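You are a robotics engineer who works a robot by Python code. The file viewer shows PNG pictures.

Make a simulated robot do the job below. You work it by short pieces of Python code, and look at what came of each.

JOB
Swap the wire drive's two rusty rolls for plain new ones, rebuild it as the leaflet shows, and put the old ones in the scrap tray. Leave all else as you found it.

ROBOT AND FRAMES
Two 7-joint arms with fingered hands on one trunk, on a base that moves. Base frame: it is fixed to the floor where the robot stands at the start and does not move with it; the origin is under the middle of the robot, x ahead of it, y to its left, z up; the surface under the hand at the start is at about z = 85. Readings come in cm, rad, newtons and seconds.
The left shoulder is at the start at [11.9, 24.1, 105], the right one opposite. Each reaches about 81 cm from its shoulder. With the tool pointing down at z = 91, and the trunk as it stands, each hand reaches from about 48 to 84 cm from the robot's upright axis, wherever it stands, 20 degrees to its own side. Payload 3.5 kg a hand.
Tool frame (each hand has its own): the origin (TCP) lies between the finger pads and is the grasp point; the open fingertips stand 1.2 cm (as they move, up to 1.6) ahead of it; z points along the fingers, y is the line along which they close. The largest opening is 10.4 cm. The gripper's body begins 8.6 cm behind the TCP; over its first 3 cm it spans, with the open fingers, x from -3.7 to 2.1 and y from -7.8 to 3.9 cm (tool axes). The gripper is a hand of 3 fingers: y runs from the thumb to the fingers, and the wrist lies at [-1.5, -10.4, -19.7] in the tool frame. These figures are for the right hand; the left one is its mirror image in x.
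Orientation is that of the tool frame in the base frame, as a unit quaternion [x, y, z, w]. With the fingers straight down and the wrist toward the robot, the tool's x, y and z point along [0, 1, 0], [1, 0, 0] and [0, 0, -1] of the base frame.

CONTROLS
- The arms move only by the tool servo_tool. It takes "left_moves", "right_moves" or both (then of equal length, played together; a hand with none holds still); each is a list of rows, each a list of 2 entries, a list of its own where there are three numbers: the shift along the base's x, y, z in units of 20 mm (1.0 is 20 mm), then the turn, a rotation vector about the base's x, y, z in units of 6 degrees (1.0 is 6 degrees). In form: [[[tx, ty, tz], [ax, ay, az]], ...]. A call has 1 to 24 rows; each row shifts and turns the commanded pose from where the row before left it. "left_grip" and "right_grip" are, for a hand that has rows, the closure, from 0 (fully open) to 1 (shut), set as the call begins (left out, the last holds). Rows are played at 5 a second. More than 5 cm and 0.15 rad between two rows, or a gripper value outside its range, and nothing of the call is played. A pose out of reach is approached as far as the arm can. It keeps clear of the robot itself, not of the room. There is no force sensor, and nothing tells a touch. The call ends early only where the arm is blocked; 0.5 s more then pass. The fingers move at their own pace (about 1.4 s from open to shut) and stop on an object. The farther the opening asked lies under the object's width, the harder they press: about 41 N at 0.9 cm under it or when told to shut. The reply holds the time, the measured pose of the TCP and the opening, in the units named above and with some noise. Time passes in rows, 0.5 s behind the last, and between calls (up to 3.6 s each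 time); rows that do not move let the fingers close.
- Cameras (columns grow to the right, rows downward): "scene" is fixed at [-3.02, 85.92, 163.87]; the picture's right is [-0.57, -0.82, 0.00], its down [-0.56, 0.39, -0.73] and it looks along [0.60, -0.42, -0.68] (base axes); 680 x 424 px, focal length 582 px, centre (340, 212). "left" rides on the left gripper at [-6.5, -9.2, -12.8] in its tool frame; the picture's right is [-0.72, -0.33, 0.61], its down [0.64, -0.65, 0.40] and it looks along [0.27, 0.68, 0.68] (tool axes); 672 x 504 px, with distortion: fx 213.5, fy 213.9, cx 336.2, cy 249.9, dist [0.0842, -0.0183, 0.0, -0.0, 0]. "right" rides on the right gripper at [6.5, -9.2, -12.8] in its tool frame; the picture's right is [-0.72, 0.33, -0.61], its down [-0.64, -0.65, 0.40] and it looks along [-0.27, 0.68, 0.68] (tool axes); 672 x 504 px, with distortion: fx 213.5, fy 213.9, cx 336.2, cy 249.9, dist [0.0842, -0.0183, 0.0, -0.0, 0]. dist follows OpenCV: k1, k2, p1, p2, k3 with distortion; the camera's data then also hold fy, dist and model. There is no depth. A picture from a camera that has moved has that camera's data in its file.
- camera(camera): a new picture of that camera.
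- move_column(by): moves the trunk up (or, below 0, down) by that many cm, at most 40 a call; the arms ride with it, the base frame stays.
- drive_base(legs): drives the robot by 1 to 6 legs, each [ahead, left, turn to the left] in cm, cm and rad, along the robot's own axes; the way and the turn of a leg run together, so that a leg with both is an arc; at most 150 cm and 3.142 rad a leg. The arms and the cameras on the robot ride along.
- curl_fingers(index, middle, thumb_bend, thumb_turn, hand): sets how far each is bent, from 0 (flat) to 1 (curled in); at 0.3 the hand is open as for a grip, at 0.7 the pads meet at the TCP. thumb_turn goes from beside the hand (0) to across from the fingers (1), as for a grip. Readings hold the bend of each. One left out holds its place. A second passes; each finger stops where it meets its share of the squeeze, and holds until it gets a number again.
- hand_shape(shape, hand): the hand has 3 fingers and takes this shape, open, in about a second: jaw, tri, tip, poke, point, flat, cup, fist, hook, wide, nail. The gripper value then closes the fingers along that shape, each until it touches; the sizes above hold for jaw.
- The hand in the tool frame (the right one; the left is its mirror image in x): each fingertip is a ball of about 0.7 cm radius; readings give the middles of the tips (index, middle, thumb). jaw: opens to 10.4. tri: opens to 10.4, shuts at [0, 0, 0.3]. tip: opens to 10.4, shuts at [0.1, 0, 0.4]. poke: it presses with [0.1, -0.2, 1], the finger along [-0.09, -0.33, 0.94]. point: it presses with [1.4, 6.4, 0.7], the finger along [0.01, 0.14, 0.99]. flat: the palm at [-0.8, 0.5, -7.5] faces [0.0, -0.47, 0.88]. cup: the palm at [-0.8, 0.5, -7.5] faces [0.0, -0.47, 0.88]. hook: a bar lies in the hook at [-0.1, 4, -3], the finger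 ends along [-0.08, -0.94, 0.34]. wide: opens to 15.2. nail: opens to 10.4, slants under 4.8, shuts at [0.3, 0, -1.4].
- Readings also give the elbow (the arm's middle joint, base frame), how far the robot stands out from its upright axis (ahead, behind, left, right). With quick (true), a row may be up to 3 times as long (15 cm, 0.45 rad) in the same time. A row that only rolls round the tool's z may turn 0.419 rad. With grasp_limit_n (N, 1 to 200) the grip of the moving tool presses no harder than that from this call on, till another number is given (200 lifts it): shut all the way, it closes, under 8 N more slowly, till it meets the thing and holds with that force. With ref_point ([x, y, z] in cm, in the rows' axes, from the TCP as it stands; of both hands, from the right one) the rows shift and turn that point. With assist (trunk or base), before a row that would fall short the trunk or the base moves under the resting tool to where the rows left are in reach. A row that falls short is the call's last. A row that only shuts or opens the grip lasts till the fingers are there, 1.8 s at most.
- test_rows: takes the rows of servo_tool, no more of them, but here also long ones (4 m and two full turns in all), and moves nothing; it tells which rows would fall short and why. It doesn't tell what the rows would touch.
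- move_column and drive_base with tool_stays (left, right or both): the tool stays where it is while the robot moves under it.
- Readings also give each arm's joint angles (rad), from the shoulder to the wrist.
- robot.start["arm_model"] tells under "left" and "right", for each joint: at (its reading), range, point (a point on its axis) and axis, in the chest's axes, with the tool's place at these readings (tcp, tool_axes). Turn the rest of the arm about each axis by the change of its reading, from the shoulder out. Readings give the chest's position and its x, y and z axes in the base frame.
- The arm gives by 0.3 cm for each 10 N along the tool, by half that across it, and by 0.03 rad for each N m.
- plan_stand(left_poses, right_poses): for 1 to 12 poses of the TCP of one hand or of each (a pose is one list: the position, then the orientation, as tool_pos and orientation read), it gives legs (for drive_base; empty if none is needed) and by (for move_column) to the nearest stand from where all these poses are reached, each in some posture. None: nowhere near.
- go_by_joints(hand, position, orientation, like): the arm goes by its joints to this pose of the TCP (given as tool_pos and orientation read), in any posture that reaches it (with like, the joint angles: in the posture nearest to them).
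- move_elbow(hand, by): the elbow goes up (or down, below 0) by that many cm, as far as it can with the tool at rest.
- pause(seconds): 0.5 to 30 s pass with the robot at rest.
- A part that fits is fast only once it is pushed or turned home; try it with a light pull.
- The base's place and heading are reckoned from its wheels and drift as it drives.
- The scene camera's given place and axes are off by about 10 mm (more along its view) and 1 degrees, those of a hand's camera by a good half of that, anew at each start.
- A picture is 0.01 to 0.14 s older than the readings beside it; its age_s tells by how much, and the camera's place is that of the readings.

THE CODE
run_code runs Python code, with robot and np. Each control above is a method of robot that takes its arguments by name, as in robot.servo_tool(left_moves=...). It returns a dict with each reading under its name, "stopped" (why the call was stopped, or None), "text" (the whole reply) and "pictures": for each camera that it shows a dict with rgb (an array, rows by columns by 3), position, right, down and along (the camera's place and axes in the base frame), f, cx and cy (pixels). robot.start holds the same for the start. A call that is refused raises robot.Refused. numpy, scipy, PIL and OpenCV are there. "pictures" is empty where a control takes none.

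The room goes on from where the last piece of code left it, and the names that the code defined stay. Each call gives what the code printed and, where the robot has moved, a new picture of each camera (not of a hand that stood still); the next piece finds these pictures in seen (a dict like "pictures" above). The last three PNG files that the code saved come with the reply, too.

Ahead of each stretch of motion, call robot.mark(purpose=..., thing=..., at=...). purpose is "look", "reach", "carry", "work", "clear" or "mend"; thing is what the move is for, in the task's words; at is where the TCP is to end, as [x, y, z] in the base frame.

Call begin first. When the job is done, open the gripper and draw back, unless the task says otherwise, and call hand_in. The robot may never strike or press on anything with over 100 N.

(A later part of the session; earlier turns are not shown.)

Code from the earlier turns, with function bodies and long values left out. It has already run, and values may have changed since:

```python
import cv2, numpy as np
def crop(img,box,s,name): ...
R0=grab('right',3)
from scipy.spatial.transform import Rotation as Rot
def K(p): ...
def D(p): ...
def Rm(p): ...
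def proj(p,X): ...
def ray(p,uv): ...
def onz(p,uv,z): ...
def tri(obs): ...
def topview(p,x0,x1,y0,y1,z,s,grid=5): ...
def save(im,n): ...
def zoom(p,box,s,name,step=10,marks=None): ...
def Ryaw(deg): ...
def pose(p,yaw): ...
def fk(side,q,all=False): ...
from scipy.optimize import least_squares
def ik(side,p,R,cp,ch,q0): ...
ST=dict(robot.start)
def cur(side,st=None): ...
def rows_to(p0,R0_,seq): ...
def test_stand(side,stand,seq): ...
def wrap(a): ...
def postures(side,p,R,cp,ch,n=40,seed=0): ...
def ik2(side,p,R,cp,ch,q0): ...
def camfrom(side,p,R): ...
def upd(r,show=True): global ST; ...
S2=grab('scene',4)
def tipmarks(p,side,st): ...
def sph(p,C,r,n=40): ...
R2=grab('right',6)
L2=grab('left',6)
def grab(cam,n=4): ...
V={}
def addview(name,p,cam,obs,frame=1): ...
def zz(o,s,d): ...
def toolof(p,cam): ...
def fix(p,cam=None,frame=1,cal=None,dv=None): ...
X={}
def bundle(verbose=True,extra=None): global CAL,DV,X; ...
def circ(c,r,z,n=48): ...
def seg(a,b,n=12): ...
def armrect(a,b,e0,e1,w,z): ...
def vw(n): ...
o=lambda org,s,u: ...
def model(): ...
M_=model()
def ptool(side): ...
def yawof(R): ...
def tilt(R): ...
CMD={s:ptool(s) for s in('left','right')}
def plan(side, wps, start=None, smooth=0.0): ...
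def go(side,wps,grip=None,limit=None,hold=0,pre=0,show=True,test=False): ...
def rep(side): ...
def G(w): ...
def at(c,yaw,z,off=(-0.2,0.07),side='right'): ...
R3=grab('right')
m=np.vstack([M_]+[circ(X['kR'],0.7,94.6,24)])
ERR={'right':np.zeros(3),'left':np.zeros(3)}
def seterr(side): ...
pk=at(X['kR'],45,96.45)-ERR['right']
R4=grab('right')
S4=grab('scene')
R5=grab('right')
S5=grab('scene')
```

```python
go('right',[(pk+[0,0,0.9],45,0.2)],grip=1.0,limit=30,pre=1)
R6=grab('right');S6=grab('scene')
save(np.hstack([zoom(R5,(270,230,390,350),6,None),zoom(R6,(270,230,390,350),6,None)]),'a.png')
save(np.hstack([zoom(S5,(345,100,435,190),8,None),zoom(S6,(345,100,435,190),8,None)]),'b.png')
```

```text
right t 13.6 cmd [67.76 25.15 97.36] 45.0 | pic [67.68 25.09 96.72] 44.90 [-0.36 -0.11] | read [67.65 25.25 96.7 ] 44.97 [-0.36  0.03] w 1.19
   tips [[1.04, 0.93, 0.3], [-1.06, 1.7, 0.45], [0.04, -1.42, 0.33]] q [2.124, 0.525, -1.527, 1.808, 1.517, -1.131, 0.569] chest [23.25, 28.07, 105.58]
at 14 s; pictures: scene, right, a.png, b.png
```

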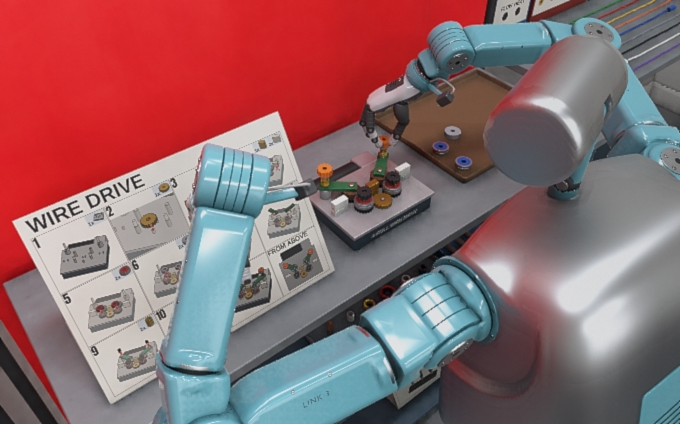

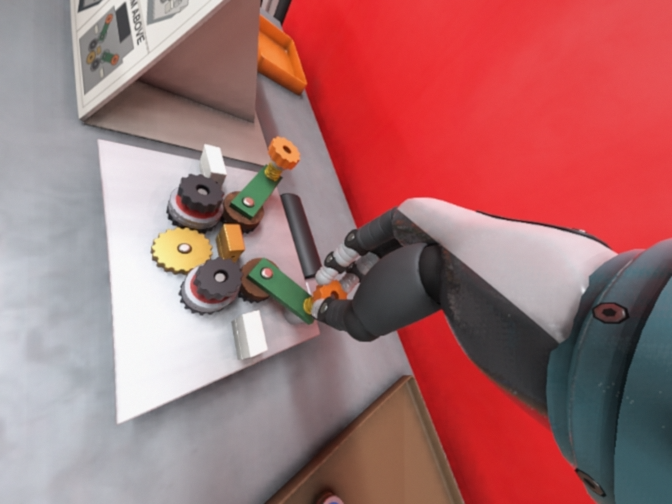

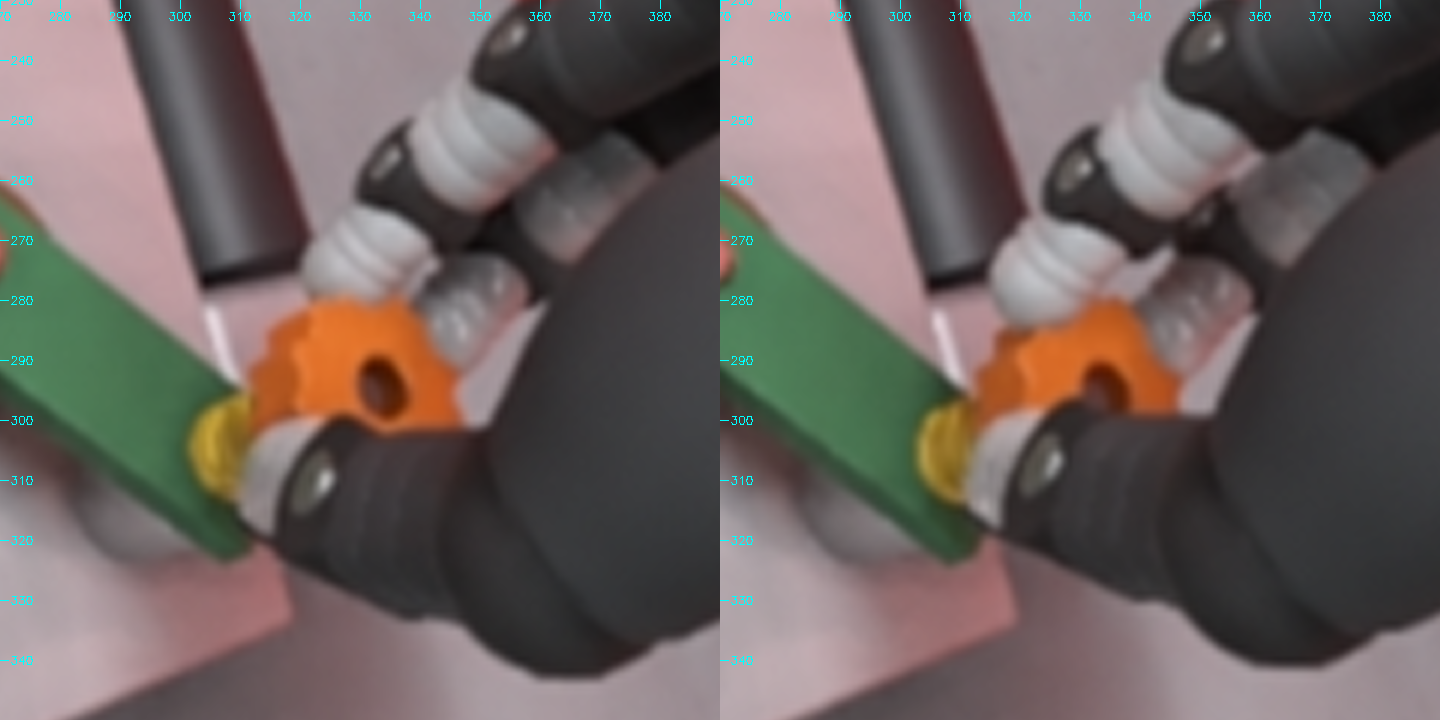

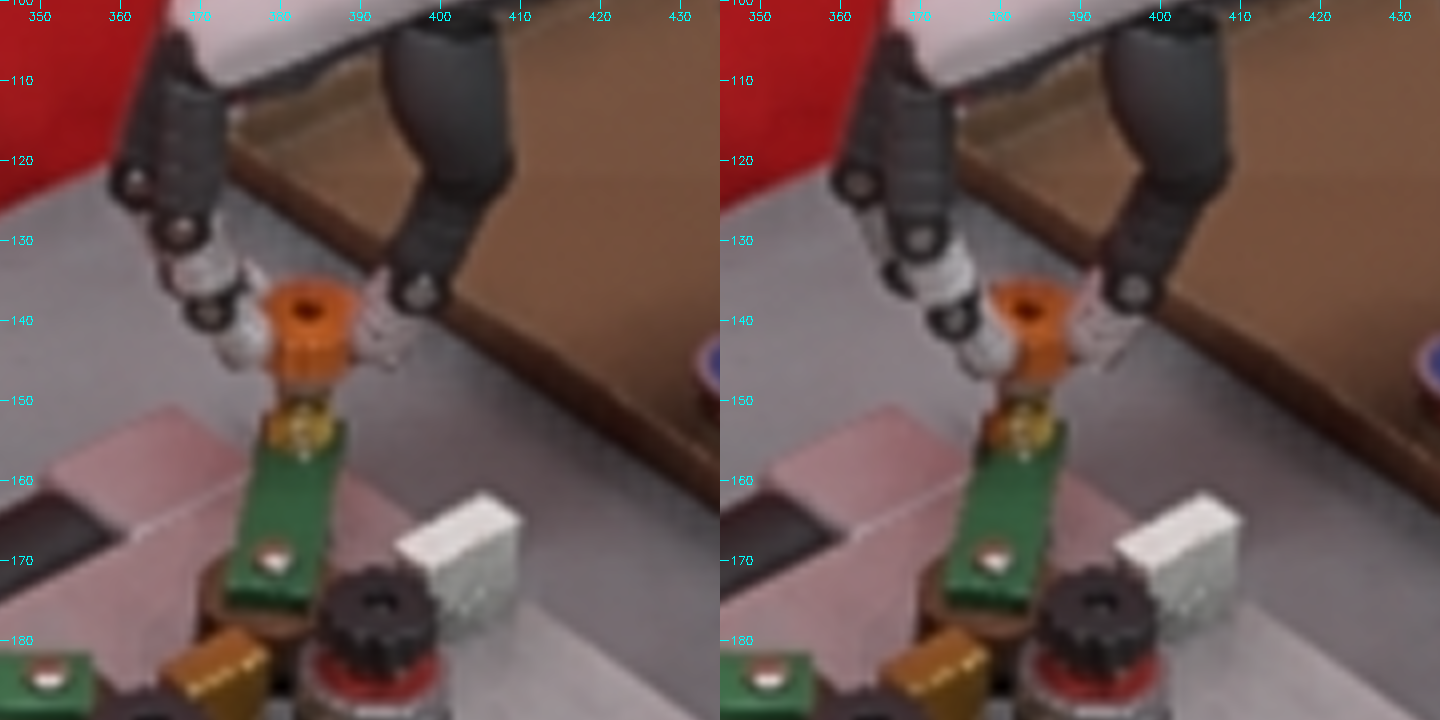

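```python
def patch(c,P_,h,s=20):
    g=np.arange(-h,h+1e-6,1/s);Y,Xx=np.meshgrid(g,g)
    uv=proj(c,np.stack([P_[0]+Xx.ravel(),P_[1]+Y.ravel(),np.full(Xx.size,P_[2])],1)).reshape(Xx.shape+(2,)).astype(np.float32)
    if uv.min()<1 or uv[...,0].max()>c['rgb'].shape[1]-2 or uv[...,1].max()>c['rgb'].shape[0]-2: return None
    return cv2.remap(c['rgb'],uv[...,0],uv[...,1],cv2.INTER_CUBIC).astype(np.float32)
def match(ref,c,P_,h=0.6,srch=0.5,s=20):
    a=patch(ref,P_,h,s);b=patch(c,P_,h+srch,s)
    if a is None or b is None: return None
    m=cv2.matchTemplate(b,a,cv2.TM_CCOEFF_NORMED);i,j=np.unravel_index(m.argmax(),m.shape)
    if i in(0,m.shape[0]-1) or j in(0,m.shape[1]-1): return None
    di=0.5*(m[i-1,j]-m[i+1,j])/(m[i-1,j]-2*m[i,j]+m[i+1,j]);dj=0.5*(m[i,j-1]-m[i,j+1])/(m[i,j-1]-2*m[i,j]+m[i,j+1])
    n=(m.shape[0]-1)/2
    return np.array(P_)+[(i+di-n)/s,(j+dj-n)/s,0],m[i,j]
STATIC=['FL','FR','BR','g','bL','bR','gLb','gLf','gRb','gRf','wLib','wLif','wLob','wLof','wRib','wRob','wRof','LB','bl1','bl2']
REFS={'right':[vw('R2')],'left':[vw('L2'),vw('L0')]}
def track(p,side=None,keys=None,verbose=False,add=False,refs=None):
    side=side or p['cam'];dv=np.zeros(6);keys=keys or STATIC
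    for it in range(2):
        c=fix(p,side,dv=dv);obs=[]
        for k in keys:
            v=(X[k]-c['position']);v/=np.linalg.norm(v)
            rs=sorted(refs or REFS[side],key=lambda r_:-np.dot(v,(X[k]-r_['position'])/np.linalg.norm(X[k]-r_['position'])))[:3]
            ms=[m for m in(match(r_,c,X[k]) for r_ in rs) if m is not None]
            if ms:
                m=max(ms,key=lambda a:a[1])
                if m[1]>0.85: obs.append((k,proj(c,m[0])[0],m[1]))
        if len(obs)<3: print('track: few',len(obs));return c,toolof(p,side)
        P3=np.array([X[k] for k,_,_ in obs]);U=np.array([u for _,u,_ in obs]);sg=np.array([0.2+4*(1-s) for _,_,s in obs])[:,None]
        f=lambda d:np.r_[((proj(fix(p,side,dv=d),P3)-U)/sg).ravel(),d/[.12,.12,.1,.003,.003,.003]]
        dv=least_squares(f,dv,loss='soft_l1',x_scale=[.1,.1,.1,.003,.003,.003]).x
    c=fix(p,side,dv=dv);e=proj(c,P3)-U;P_,R=toolof(p,side);T=(P_+dv[:3],Rot.from_rotvec(dv[3:]).as_matrix()@R)
    print('  track n=%d med %.2f px | true tool'%(len(obs),np.median(np.linalg.norm(e,axis=1))),T[0],'yaw %.2f'%yawof(T[1]),tilt(T[1]),'dv',dv[:3])
    if verbose: print({k:(round(float(s),2),ee.round(1).tolist()) for (k,_,s),ee in zip(obs,e)})
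    c['T']=T
    if add: REFS[side].append(c)
    return c,T
c3,T=track(R3,verbose=True,add=True)
for p in(R4,R5,R6):
    c,T=track(p);print('knob in tool',T[1].T@(X['kR']-T[0]))
```

```text
track n=17 med 0.21 px | true tool [67.95 25.04 99.3 ] yaw 44.66 [ 0.23 -0.06] dv [-0.   -0.09  0.11]
{'FL': (0.99, [-0.0, -0.2]), 'FR': (0.93, [0.1, -0.0]), 'g': (0.97, [0.1, -0.0]), 'bL': (0.98, [0.1, -0.1]), 'bR': (0.97, [0.1, 0.2]), 'gLb': (0.99, [0.2, -0.0]), 'gLf': (0.99, [-0.2, -0.1]), 'gRb': (0.99, [-0.0, -0.0]), 'gRf': (0.99, [0.0, 0.1]), 'wLib': (0.99, [-0.1, 0.0]), 'wLif': (0.99, [-0.3, -0.1]), 'wLob': (0.86, [0.7, 0.5]), 'wLof': (0.87, [-0.6, 0.4]), 'wRib': (0.97, [0.2, -0.2]), 'wRob': (0.87, [0.6, 0.7]), 'wRof': (0.94, [-0.2, 1.0]), 'LB': (0.95, [0.8, 0.2])}
  track n=18 med 0.16 px | true tool [67.81 25.2  96.53] yaw 44.66 [ 0.19 -0.13] dv [ 0.13 -0.21  0.05]
knob in tool [-0.27  0.07 -0.02]
  track n=18 med 0.20 px | true tool [67.81 25.16 96.6 ] yaw 44.68 [ 0.03 -0.19] dv [-0.03 -0.09  0.13]
knob in tool [-0.24  0.09  0.05]
  track n=18 med 0.11 px | true tool [67.66 25.21 96.72] yaw 44.87 [-0.31 -0.31] dv [-0.03  0.12  0.  ]
knob in tool [-0.39  0.16  0.17]
at 14 s; pictures: none, as the robot has not moved
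```

```python
def about(side,c,dyaw,dz=0,base=None):
    p,R=base or CMD[side];Rz=Rot.from_euler('z',dyaw,degrees=True).as_matrix();c=np.array([c[0],c[1],p[2]])
    return c+Rz@(p-c)+[0,0,dz],Rz@R
axR=X['kR'][:2]-np.array([0.05,0.05])
b0=(pk+[0,0,0.3],Ryaw(45))
w=[(b0[0],b0[1],0.3)]+[about('right',axR,a,0,b0)+(1,) for a in(5,10,15,20)]
go('right',w)
R7=grab('right');S7=grab('scene');c7,T=track(R7)
c6,_=track(R6);c4,_=track(R4)
def tv(c,P_,h,s=60,z=None,marks=None):
    im=topview(c,P_[0]-h,P_[0]+h,P_[1]-h,P_[1]+h,P_[2] if z is None else z,s,0)
    n=im.shape[0]//2;cv2.drawMarker(im,(n,n),(0,255,0),cv2.MARKER_CROSS,10,1);return im[:int(2*h*s),:int(2*h*s)]
save(np.hstack([tv(c,X['kR'],2.4,70) for c in(c3,c4,c6,c7)]),'a.png')
save(np.hstack([zoom(S6,(345,100,435,190),8,None),zoom(S7,(345,100,435,190),8,None)]),'b.png')
```

```text
right t 15.4 cmd [67.72 25.06 96.76] 65.0 | pic [67.42 25.97 96.67] 65.71 [-0.16  0.26] | read [67.27 25.62 96.68] 65.51 [-0.15  0.38] w 1.27
   tips [[0.39, 0.94, 0.25], [-1.14, 1.53, 0.34], [0.76, -0.88, 0.12]] q [2.037, 0.524, -1.452, 1.693, 1.733, -1.11, 0.051] chest [23.27, 28.02, 105.69]
  track n=18 med 0.45 px | true tool [67.37 25.97 96.68] yaw 65.68 [-0.11  0.06] dv [-0.05 -0.    0.01]
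  track n=18 med 0.11 px | true tool [67.66 25.21 96.72] yaw 44.87 [-0.31 -0.31] dv [-0.03  0.12  0.  ]
  track n=18 med 0.16 px | true tool [67.81 25.2  96.53] yaw 44.66 [ 0.19 -0.13] dv [ 0.13 -0.21  0.05]
at 16 s; pictures: scene, right, a.png, b.png
```

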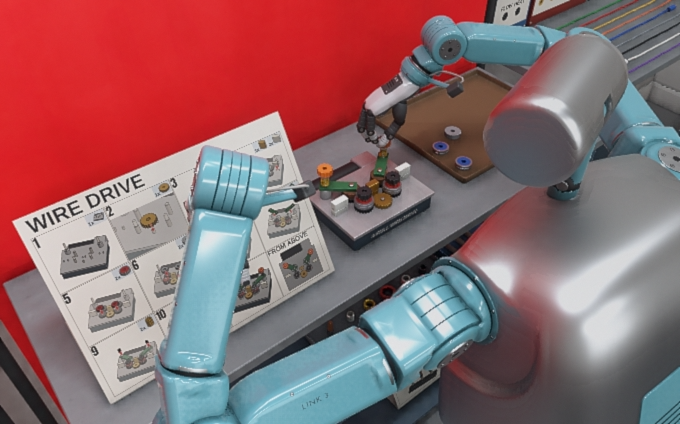

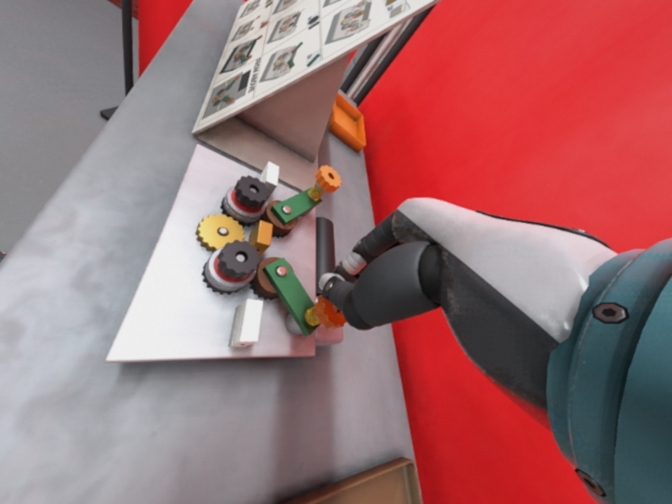

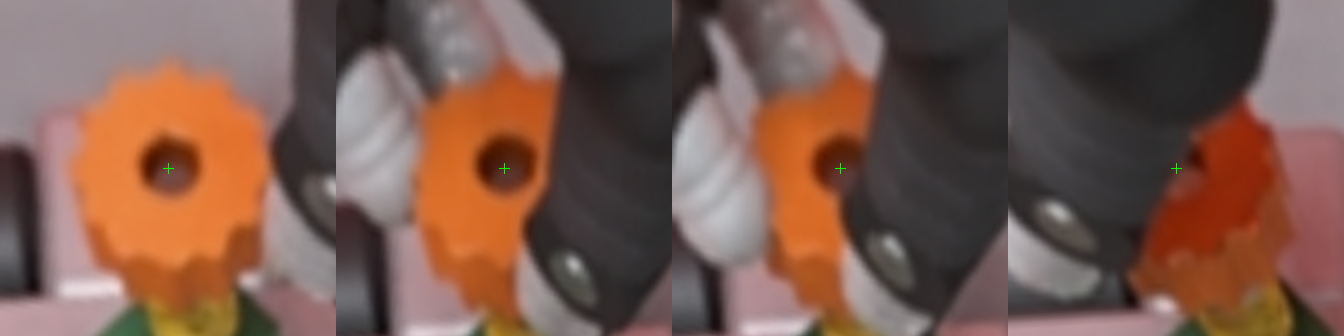

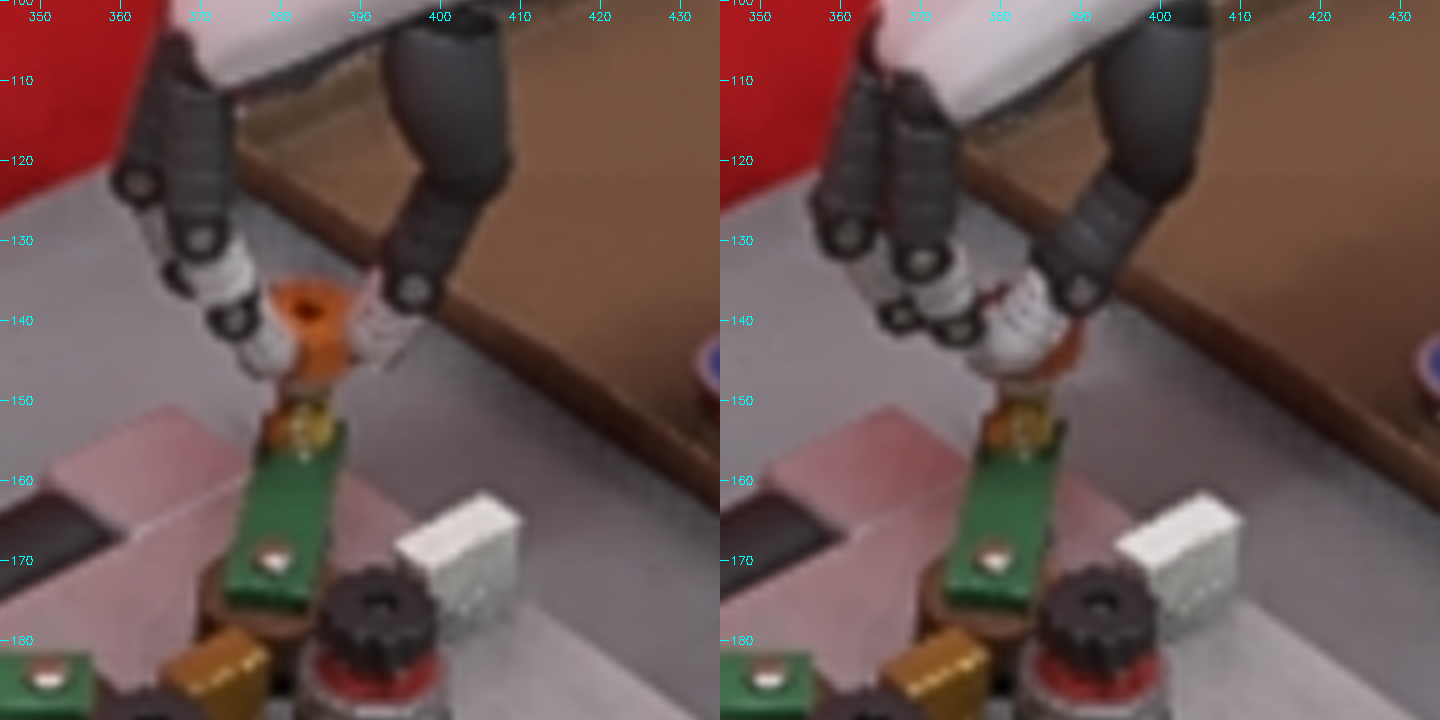

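```python
robot.mark(purpose='mend',thing='right orange knob',at=[float(a) for a in CMD['right'][0]])
go('right',[],grip=G(5.2),hold=1)
R8=grab('right');S8=grab('scene');c8,T=track(R8,verbose=True)
save(np.hstack([tv(c,X['kR'],2.4,120) for c in(c3,c8)]),'a.png')
save(np.hstack([zoom(S2,(345,100,435,190),8,None),zoom(S8,(345,100,435,190),8,None)]),'b.png')
```

```text
right t 16.8 cmd [67.72 25.06 96.76] 65.0 | pic [67.7  25.12 96.76] 65.01 [0.11 0.09] | read [67.69 25.18 96.73] 64.93 [0.07 0.34] w 5.33
   tips [[0.6, 3.43, 0.47], [-1.06, 3.25, 0.4], [-0.01, -3.52, 0.24]] q [2.04, 0.529, -1.45, 1.688, 1.731, -1.115, 0.049] chest [23.19, 27.94, 105.79]
  track n=17 med 0.38 px | true tool [67.72 25.13 96.84] yaw 64.94 [ 0.2  -0.12] dv [0.02 0.01 0.08]
{'FL': (0.88, [0.3, 0.1]), 'FR': (0.98, [-0.0, 1.0]), 'g': (0.96, [0.2, 0.2]), 'bL': (0.93, [0.2, -0.5]), 'bR': (0.97, [0.1, -0.1]), 'gLb': (0.98, [0.6, -0.1]), 'gLf': (0.96, [-0.2, 0.3]), 'gRb': (0.97, [0.0, -0.3]), 'gRf': (0.97, [-0.2, 0.0]), 'wLib': (0.96, [0.2, -0.4]), 'wLif': (0.94, [-0.3, 0.2]), 'wLob': (0.91, [0.1, 0.6]), 'wLof': (0.93, [-0.1, 0.4]), 'wRib': (0.95, [0.5, -0.3]), 'wRob': (0.97, [-0.2, -0.0]), 'wRof': (0.96, [-0.5, -0.3]), 'LB': (0.97, [-0.0, 0.1])}
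at 17 s; pictures: scene, right, a.png, b.png
```

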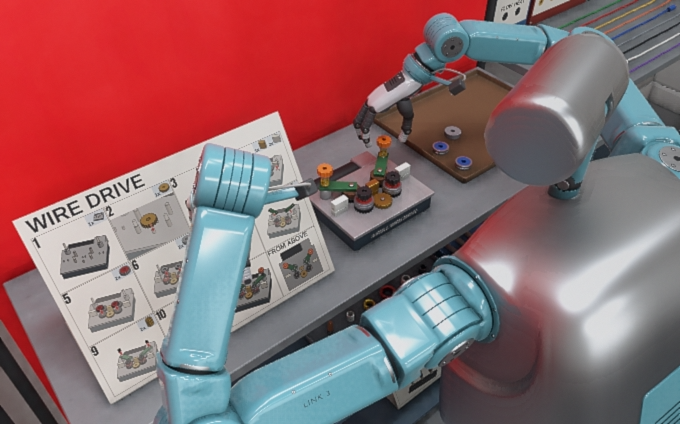

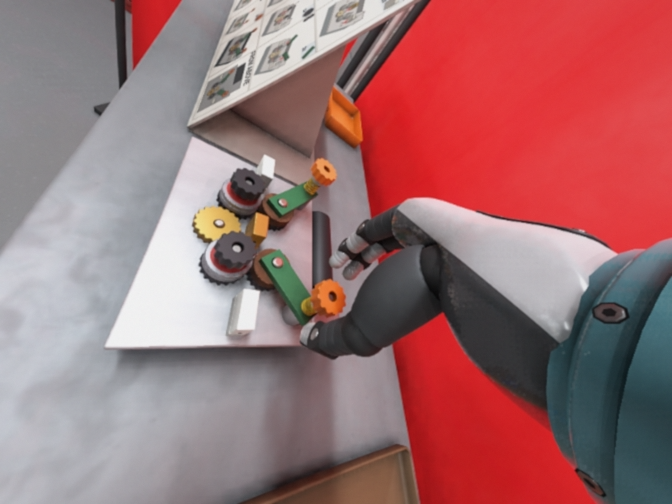

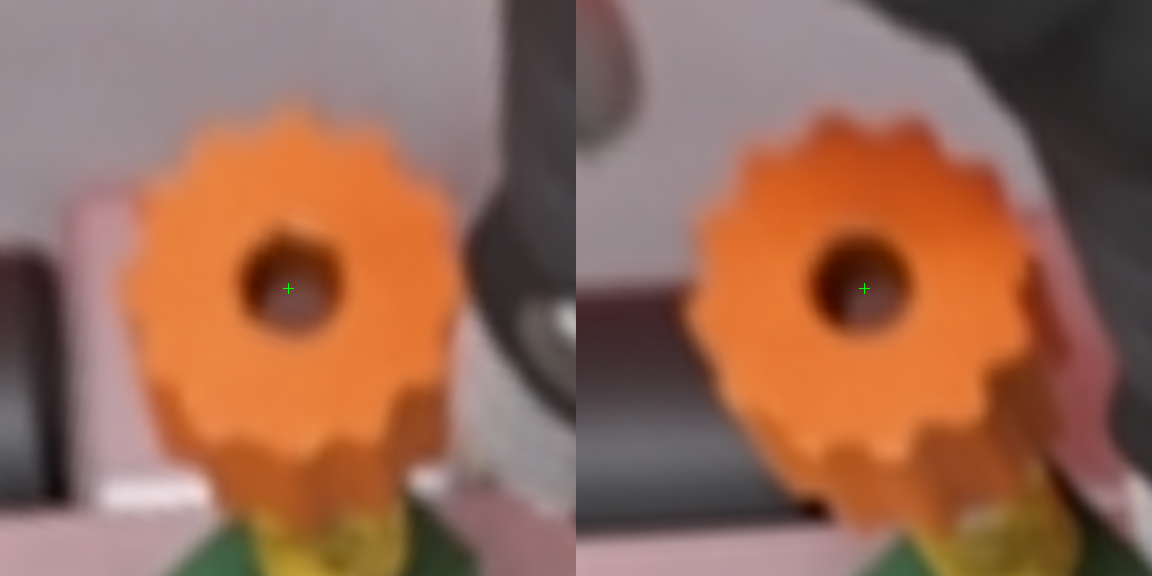

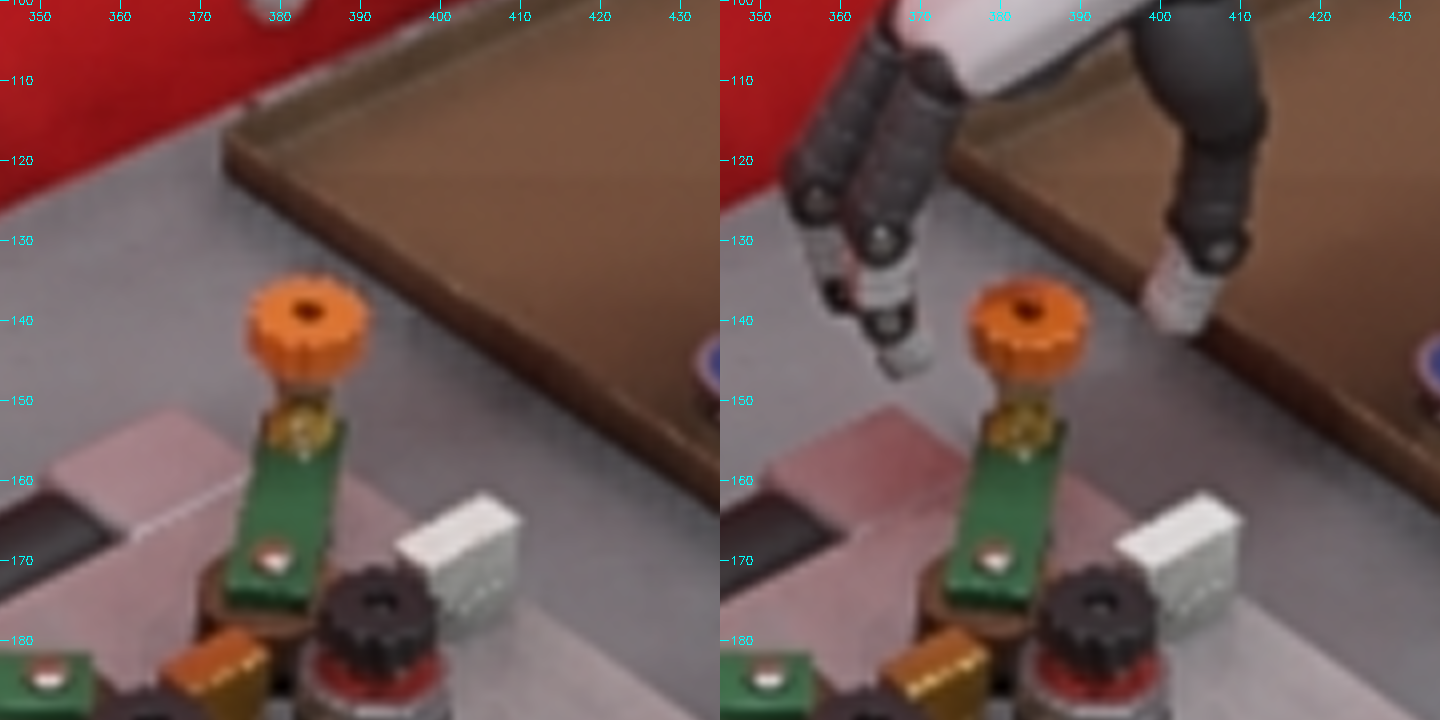

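```python
addview('R8',R8,'right',{})
V.pop('R8');REFS['right'].append(c8)
r=upd(robot.hand_shape(shape='tri',hand='right'),False);print(r['right_fingertips'],r['right_bend'],r['right_grip_width'])
robot.mark(purpose='reach',thing='right orange knob',at=[float(a) for a in at(X['kR'],65,96.2,(0,0.05))])
go('right',[(at(X['kR'],65,96.15,(0,0.05))-[0,0.05,0],65,0.3)],grip=G(4.0),hold=2)
R9=grab('right');c9,T=track(R9);print('knob in tool',T[1].T@(X['kR']-T[0]))
zoom(R9,(270,230,390,370),7,'a.png');zoom(grab('scene'),(345,100,435,190),8,'b.png');
```

```text
[[0.89, 5.96, 0.39], [-0.9, 5.9, 0.48], [0.0, -5.79, 0.16]] [0.3, 0.3, 0.36, 0.98] 9.44
right t 19.4 cmd [68.02 24.95 96.15] 65.0 | pic [68.11 24.93 96.16] 65.03 [0.04 0.13] | read [68.02 25.05 96.28] 64.93 [0.07 0.34] w 3.84
   tips [[0.87, 2.49, 0.41], [-0.91, 2.62, 0.39], [0.07, -2.7, 0.34]] q [2.028, 0.532, -1.454, 1.686, 1.724, -1.108, 0.04] chest [23.18, 27.94, 105.8]
  track n=18 med 0.10 px | true tool [67.97 24.97 96.22] yaw 64.94 [ 0.16 -0.11] dv [-0.14  0.04  0.06]
knob in tool [-0.03  0.11 -0.33]
at 19 s; pictures: scene, right, a.png, b.png
```

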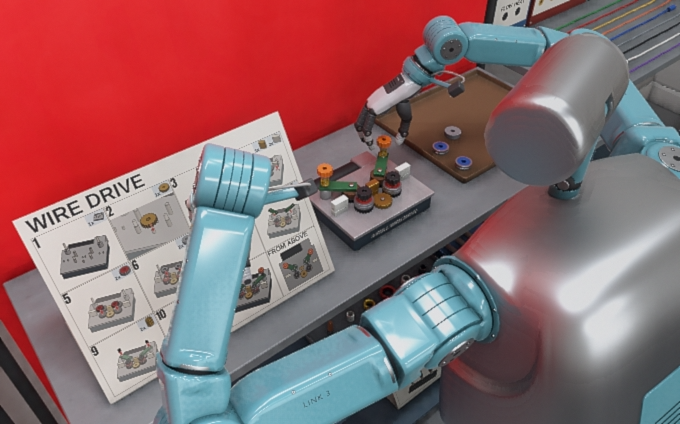

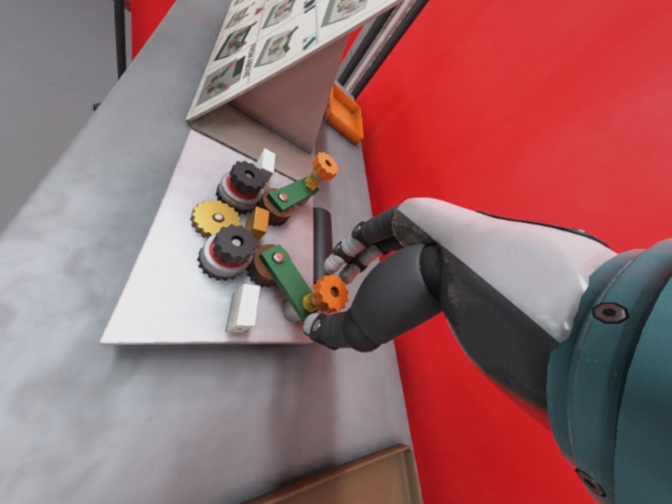

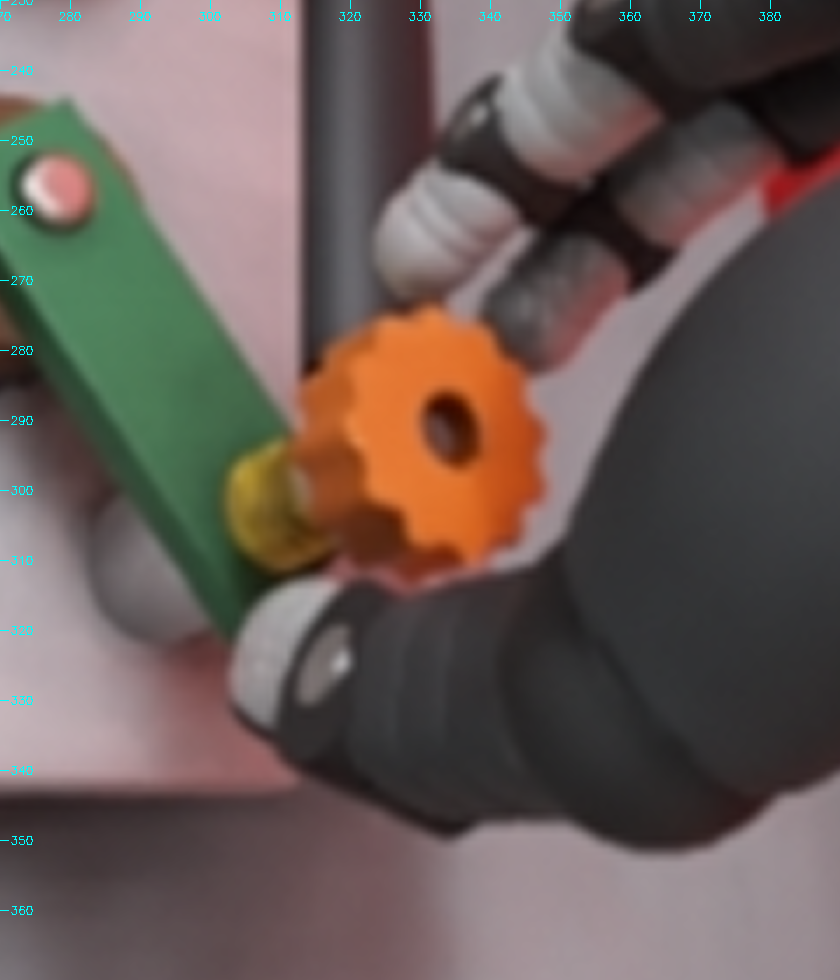

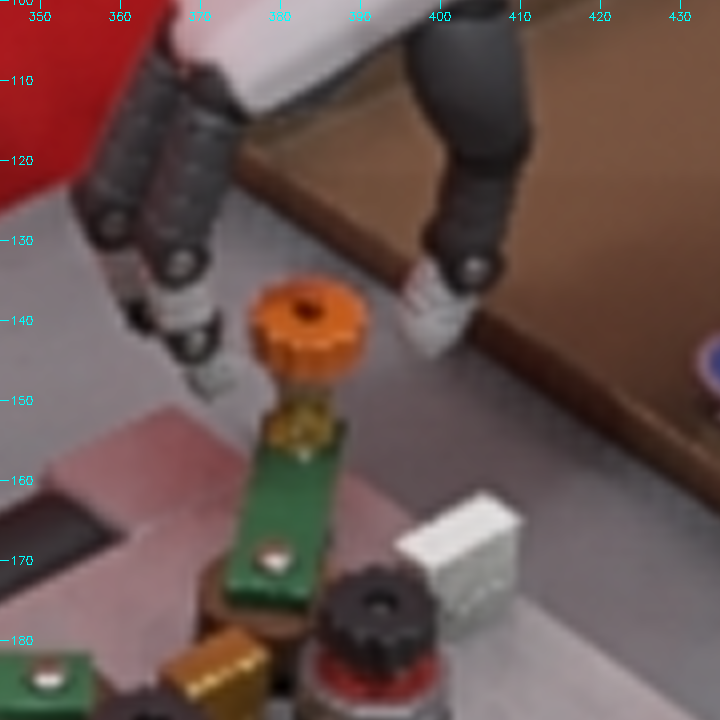

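```python
pk=CMD['right'][0].copy()
go('right',[],grip=G(1.4),limit=22,hold=1)
R10=grab('right');c10,T=track(R10);print('knob in tool',T[1].T@(X['kR']-T[0]))
robot.mark(purpose='work',thing='right orange knob',at=[float(a) for a in pk+[0,0,1.0]])
go('right',[(pk+[0,0,1.0],65,0.2)])
R11=grab('right');c11,T=track(R11);print('knob seat in tool',T[1].T@(X['kR']-T[0]))
save(np.hstack([zoom(R10,(270,230,390,350),6,None),zoom(R11,(270,230,390,350),6,None)]),'a.png');zoom(grab('scene'),(345,100,435,190),8,'b.png');
```

```text
right t 21.0 cmd [68.02 24.95 96.15] 65.0 | pic [68.09 24.89 96.14] 65.05 [0.02 0.12] | read [67.99 25.   96.26] 64.93 [-0.06  0.25] w 2.31
   tips [[0.94, 1.69, 0.29], [-0.95, 1.76, 0.29], [0.01, -1.81, 0.21]] q [2.028, 0.532, -1.454, 1.688, 1.724, -1.108, 0.04] chest [23.17, 27.92, 105.8]
  track n=18 med 0.09 px | true tool [67.94 24.93 96.19] yaw 64.94 [ 0.08 -0.14] dv [-0.15  0.04  0.05]
knob in tool [-0.04  0.15 -0.36]
right t 22.5 cmd [68.02 24.95 97.15] 65.0 | pic [67.99 24.87 96.55] 65.08 [-0.07  0.05] | read [68.09 24.81 96.63] 65.18 [-0.11  0.02] w 1.73
   tips [[0.83, 1.72, 0.49], [-0.93, 1.66, 0.49], [0.04, -1.76, 0.24]] q [2.033, 0.531, -1.447, 1.684, 1.73, -1.121, 0.04] chest [23.32, 28.04, 105.6]
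  track n=18 med 0.09 px | true tool [67.98 24.87 96.58] yaw 64.98 [ 0.04 -0.22] dv [-0.01  0.01  0.03]
knob seat in tool [0.02 0.19 0.04]
at 23 s; pictures: scene, right, a.png, b.png
```

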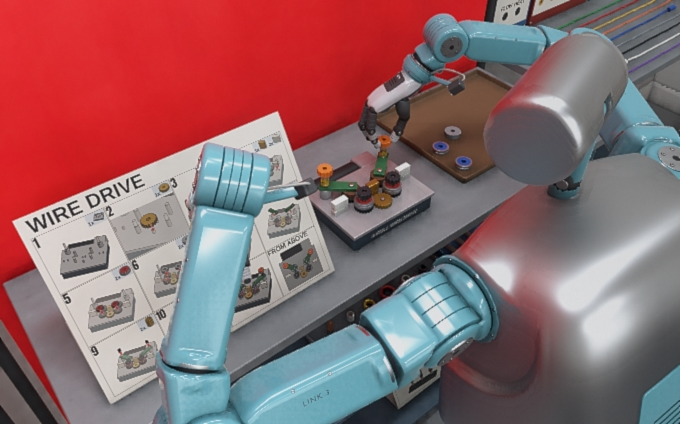

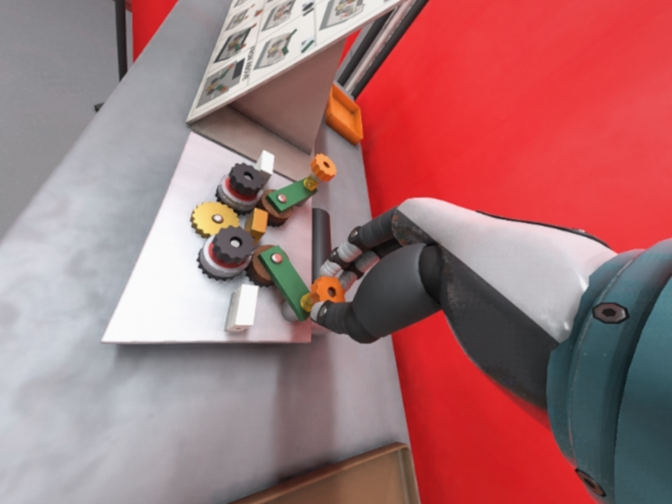

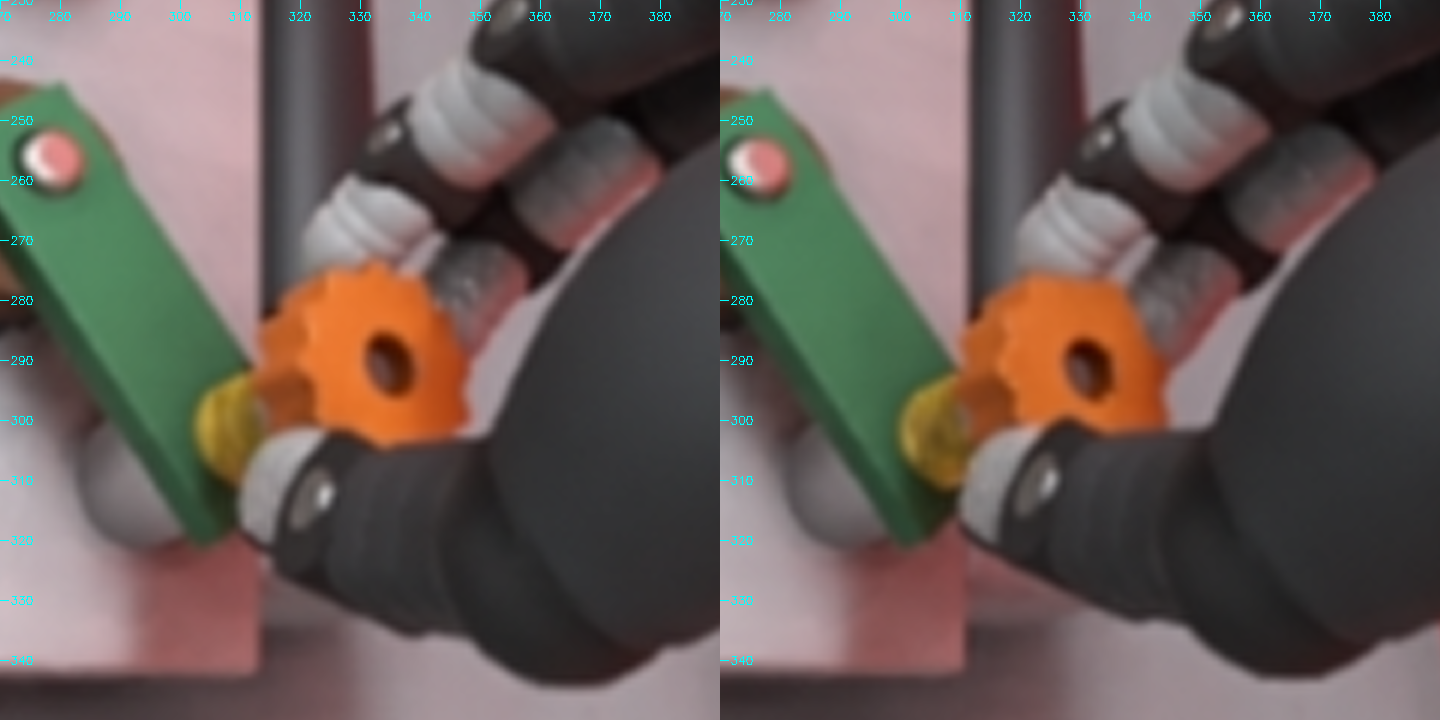

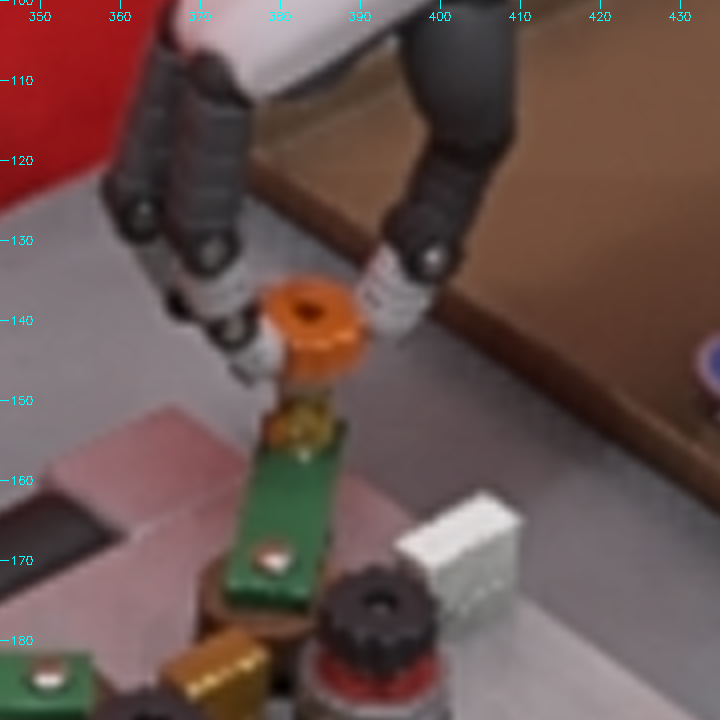

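```python
b0=(pk+[0,0,0.7],Ryaw(65));ax=pk[:2]+(Ryaw(65)@np.array([0,0.15,0]))[:2]
w=[(b0[0],b0[1],0.3)]+[about('right',ax,a,0,b0)+(1,) for a in np.linspace(0,55,9)[1:]]
go('right',w,test=True)
go('right',w)
R12=grab('right');c12,T=track(R12);print('knob seat in tool',T[1].T@(X['kR']-T[0]))
S12=grab('scene')
save(np.hstack([zoom(R11,(270,230,390,350),6,None),zoom(R12,(270,230,390,350),6,None)]),'a.png');save(np.hstack([zoom(S2,(345,100,435,190),8,None),zoom(S12,(345,100,435,190),8,None)]),'b.png')
```

```text
every row is in reach
right t 24.9 cmd [68.16 24.96 96.85] 120.0 | pic [68.36 24.81 96.71] 119.88 [-0.1   0.06] | read [68.06 24.91 96.69] 119.91 [-0.17  0.19] w 1.81
   tips [[0.83, 1.72, 0.49], [-0.98, 1.57, 0.32], [-0.06, -1.69, 0.28]] q [1.92, 0.243, -1.267, 1.082, 2.094, -1.646, -1.143] chest [23.15, 27.88, 105.68]
  track n=8 med 0.44 px | true tool [68.28 24.87 96.73] yaw 119.85 [-0.08 -0.03] dv [-0.08  0.06  0.02]
knob seat in tool [0.11 0.28 0.19]
at 25 s; pictures: scene, right, a.png, b.png
```

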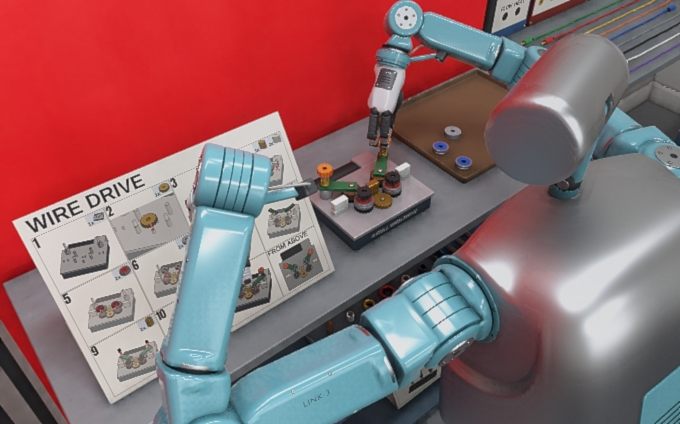

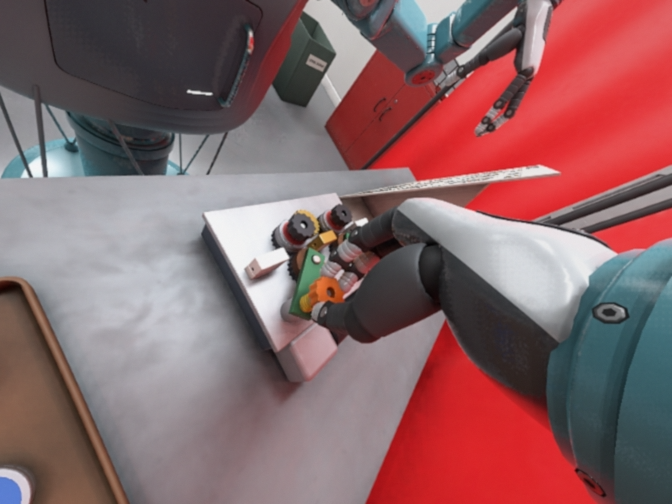

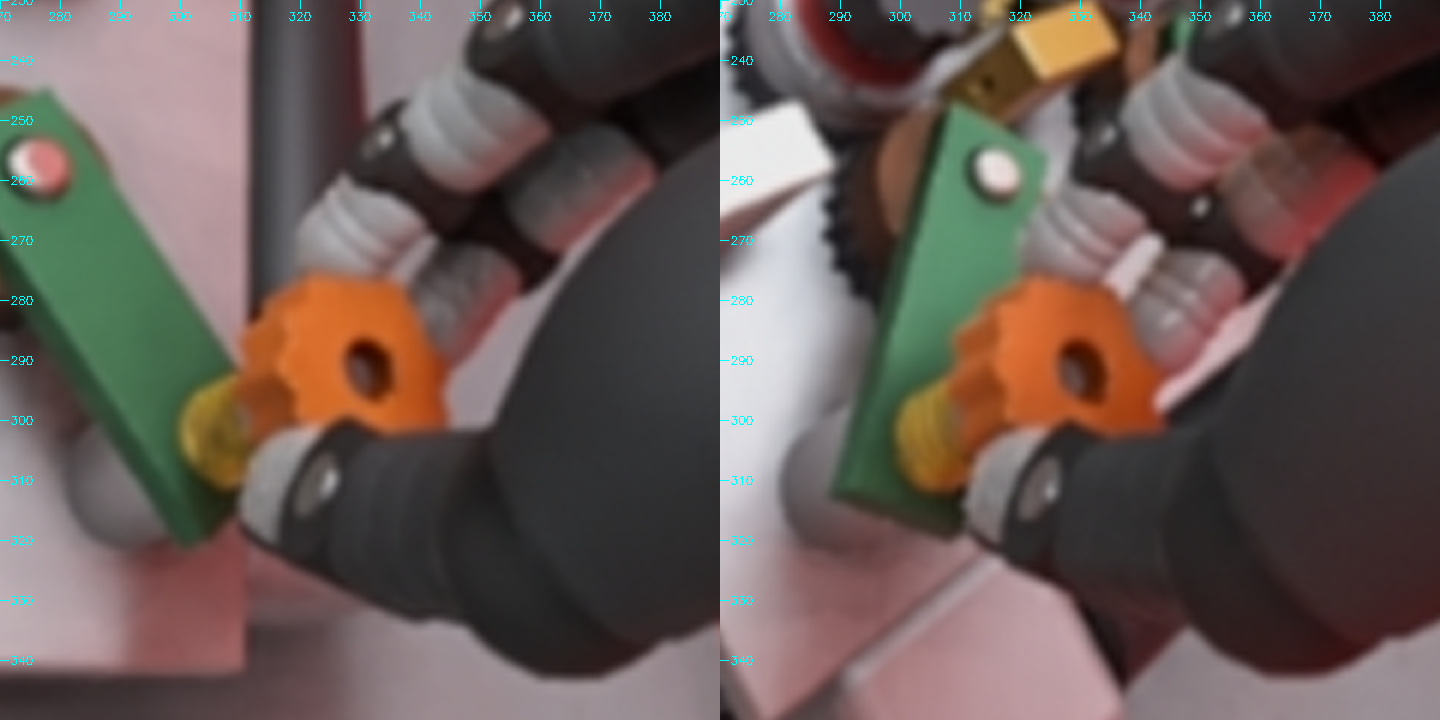

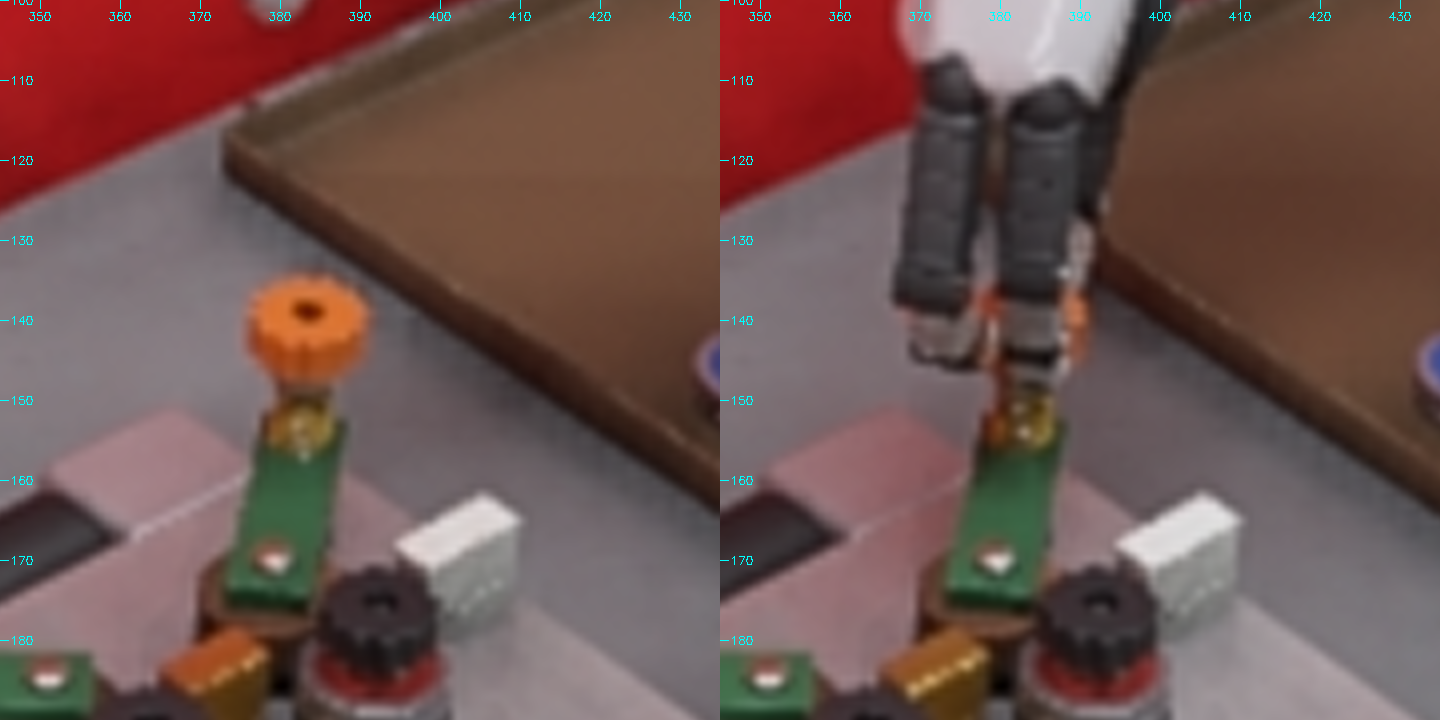

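```python
def onaxis(c,uv,P_):
    v=ray(c,uv);t=np.dot(np.array(P_[:2])-c['position'][:2],v[:2])/np.dot(v[:2],v[:2]);Q=c['position']+t*v;return Q,np.linalg.norm(Q[:2]-P_[:2])
for n,c,uv in(('9',c9,(270+449/7,230+429/7)),('10',c10,(270+390/6,230+365/6)),('11',c11,(270+369/6,230+370/6)),('12',c12,(270+362/6,230+372/6))):
    print(n,onaxis(c,uv,X['kR']))
zoom(R12,(265,10,345,110),10,'a.png')
def model():
    m=[]
    for s in 'LR':
        k,p=X['k'+s],X['p'+s]
        m+=[circ(k,1.45,96.55),circ(k,0.38,96.55,16),circ(k,0.7,92.5,24),circ(p,1.8,91.6),circ(p,0.42,92.74,16),armrect(p,k,1.05,1.05,2.1,92.5)[0]]
    return np.vstack(m)
M_=model()
zoom(R12,(240,200,360,330),9,'b.png',marks=proj(c12,np.vstack([M_]+[X[k] for k in STATIC])));
```

```text
9 (array([68.03, 25.07, 96.55]), np.float64(0.02126022809656714))
10 (array([68.04, 25.05, 96.59]), np.float64(0.004499016478326921))
11 (array([68.05, 25.04, 96.56]), np.float64(0.007624007662262916))
12 (array([68.17, 25.04, 96.55]), np.float64(0.1250004183892705))
at 25 s; pictures: a.png, b.png
```

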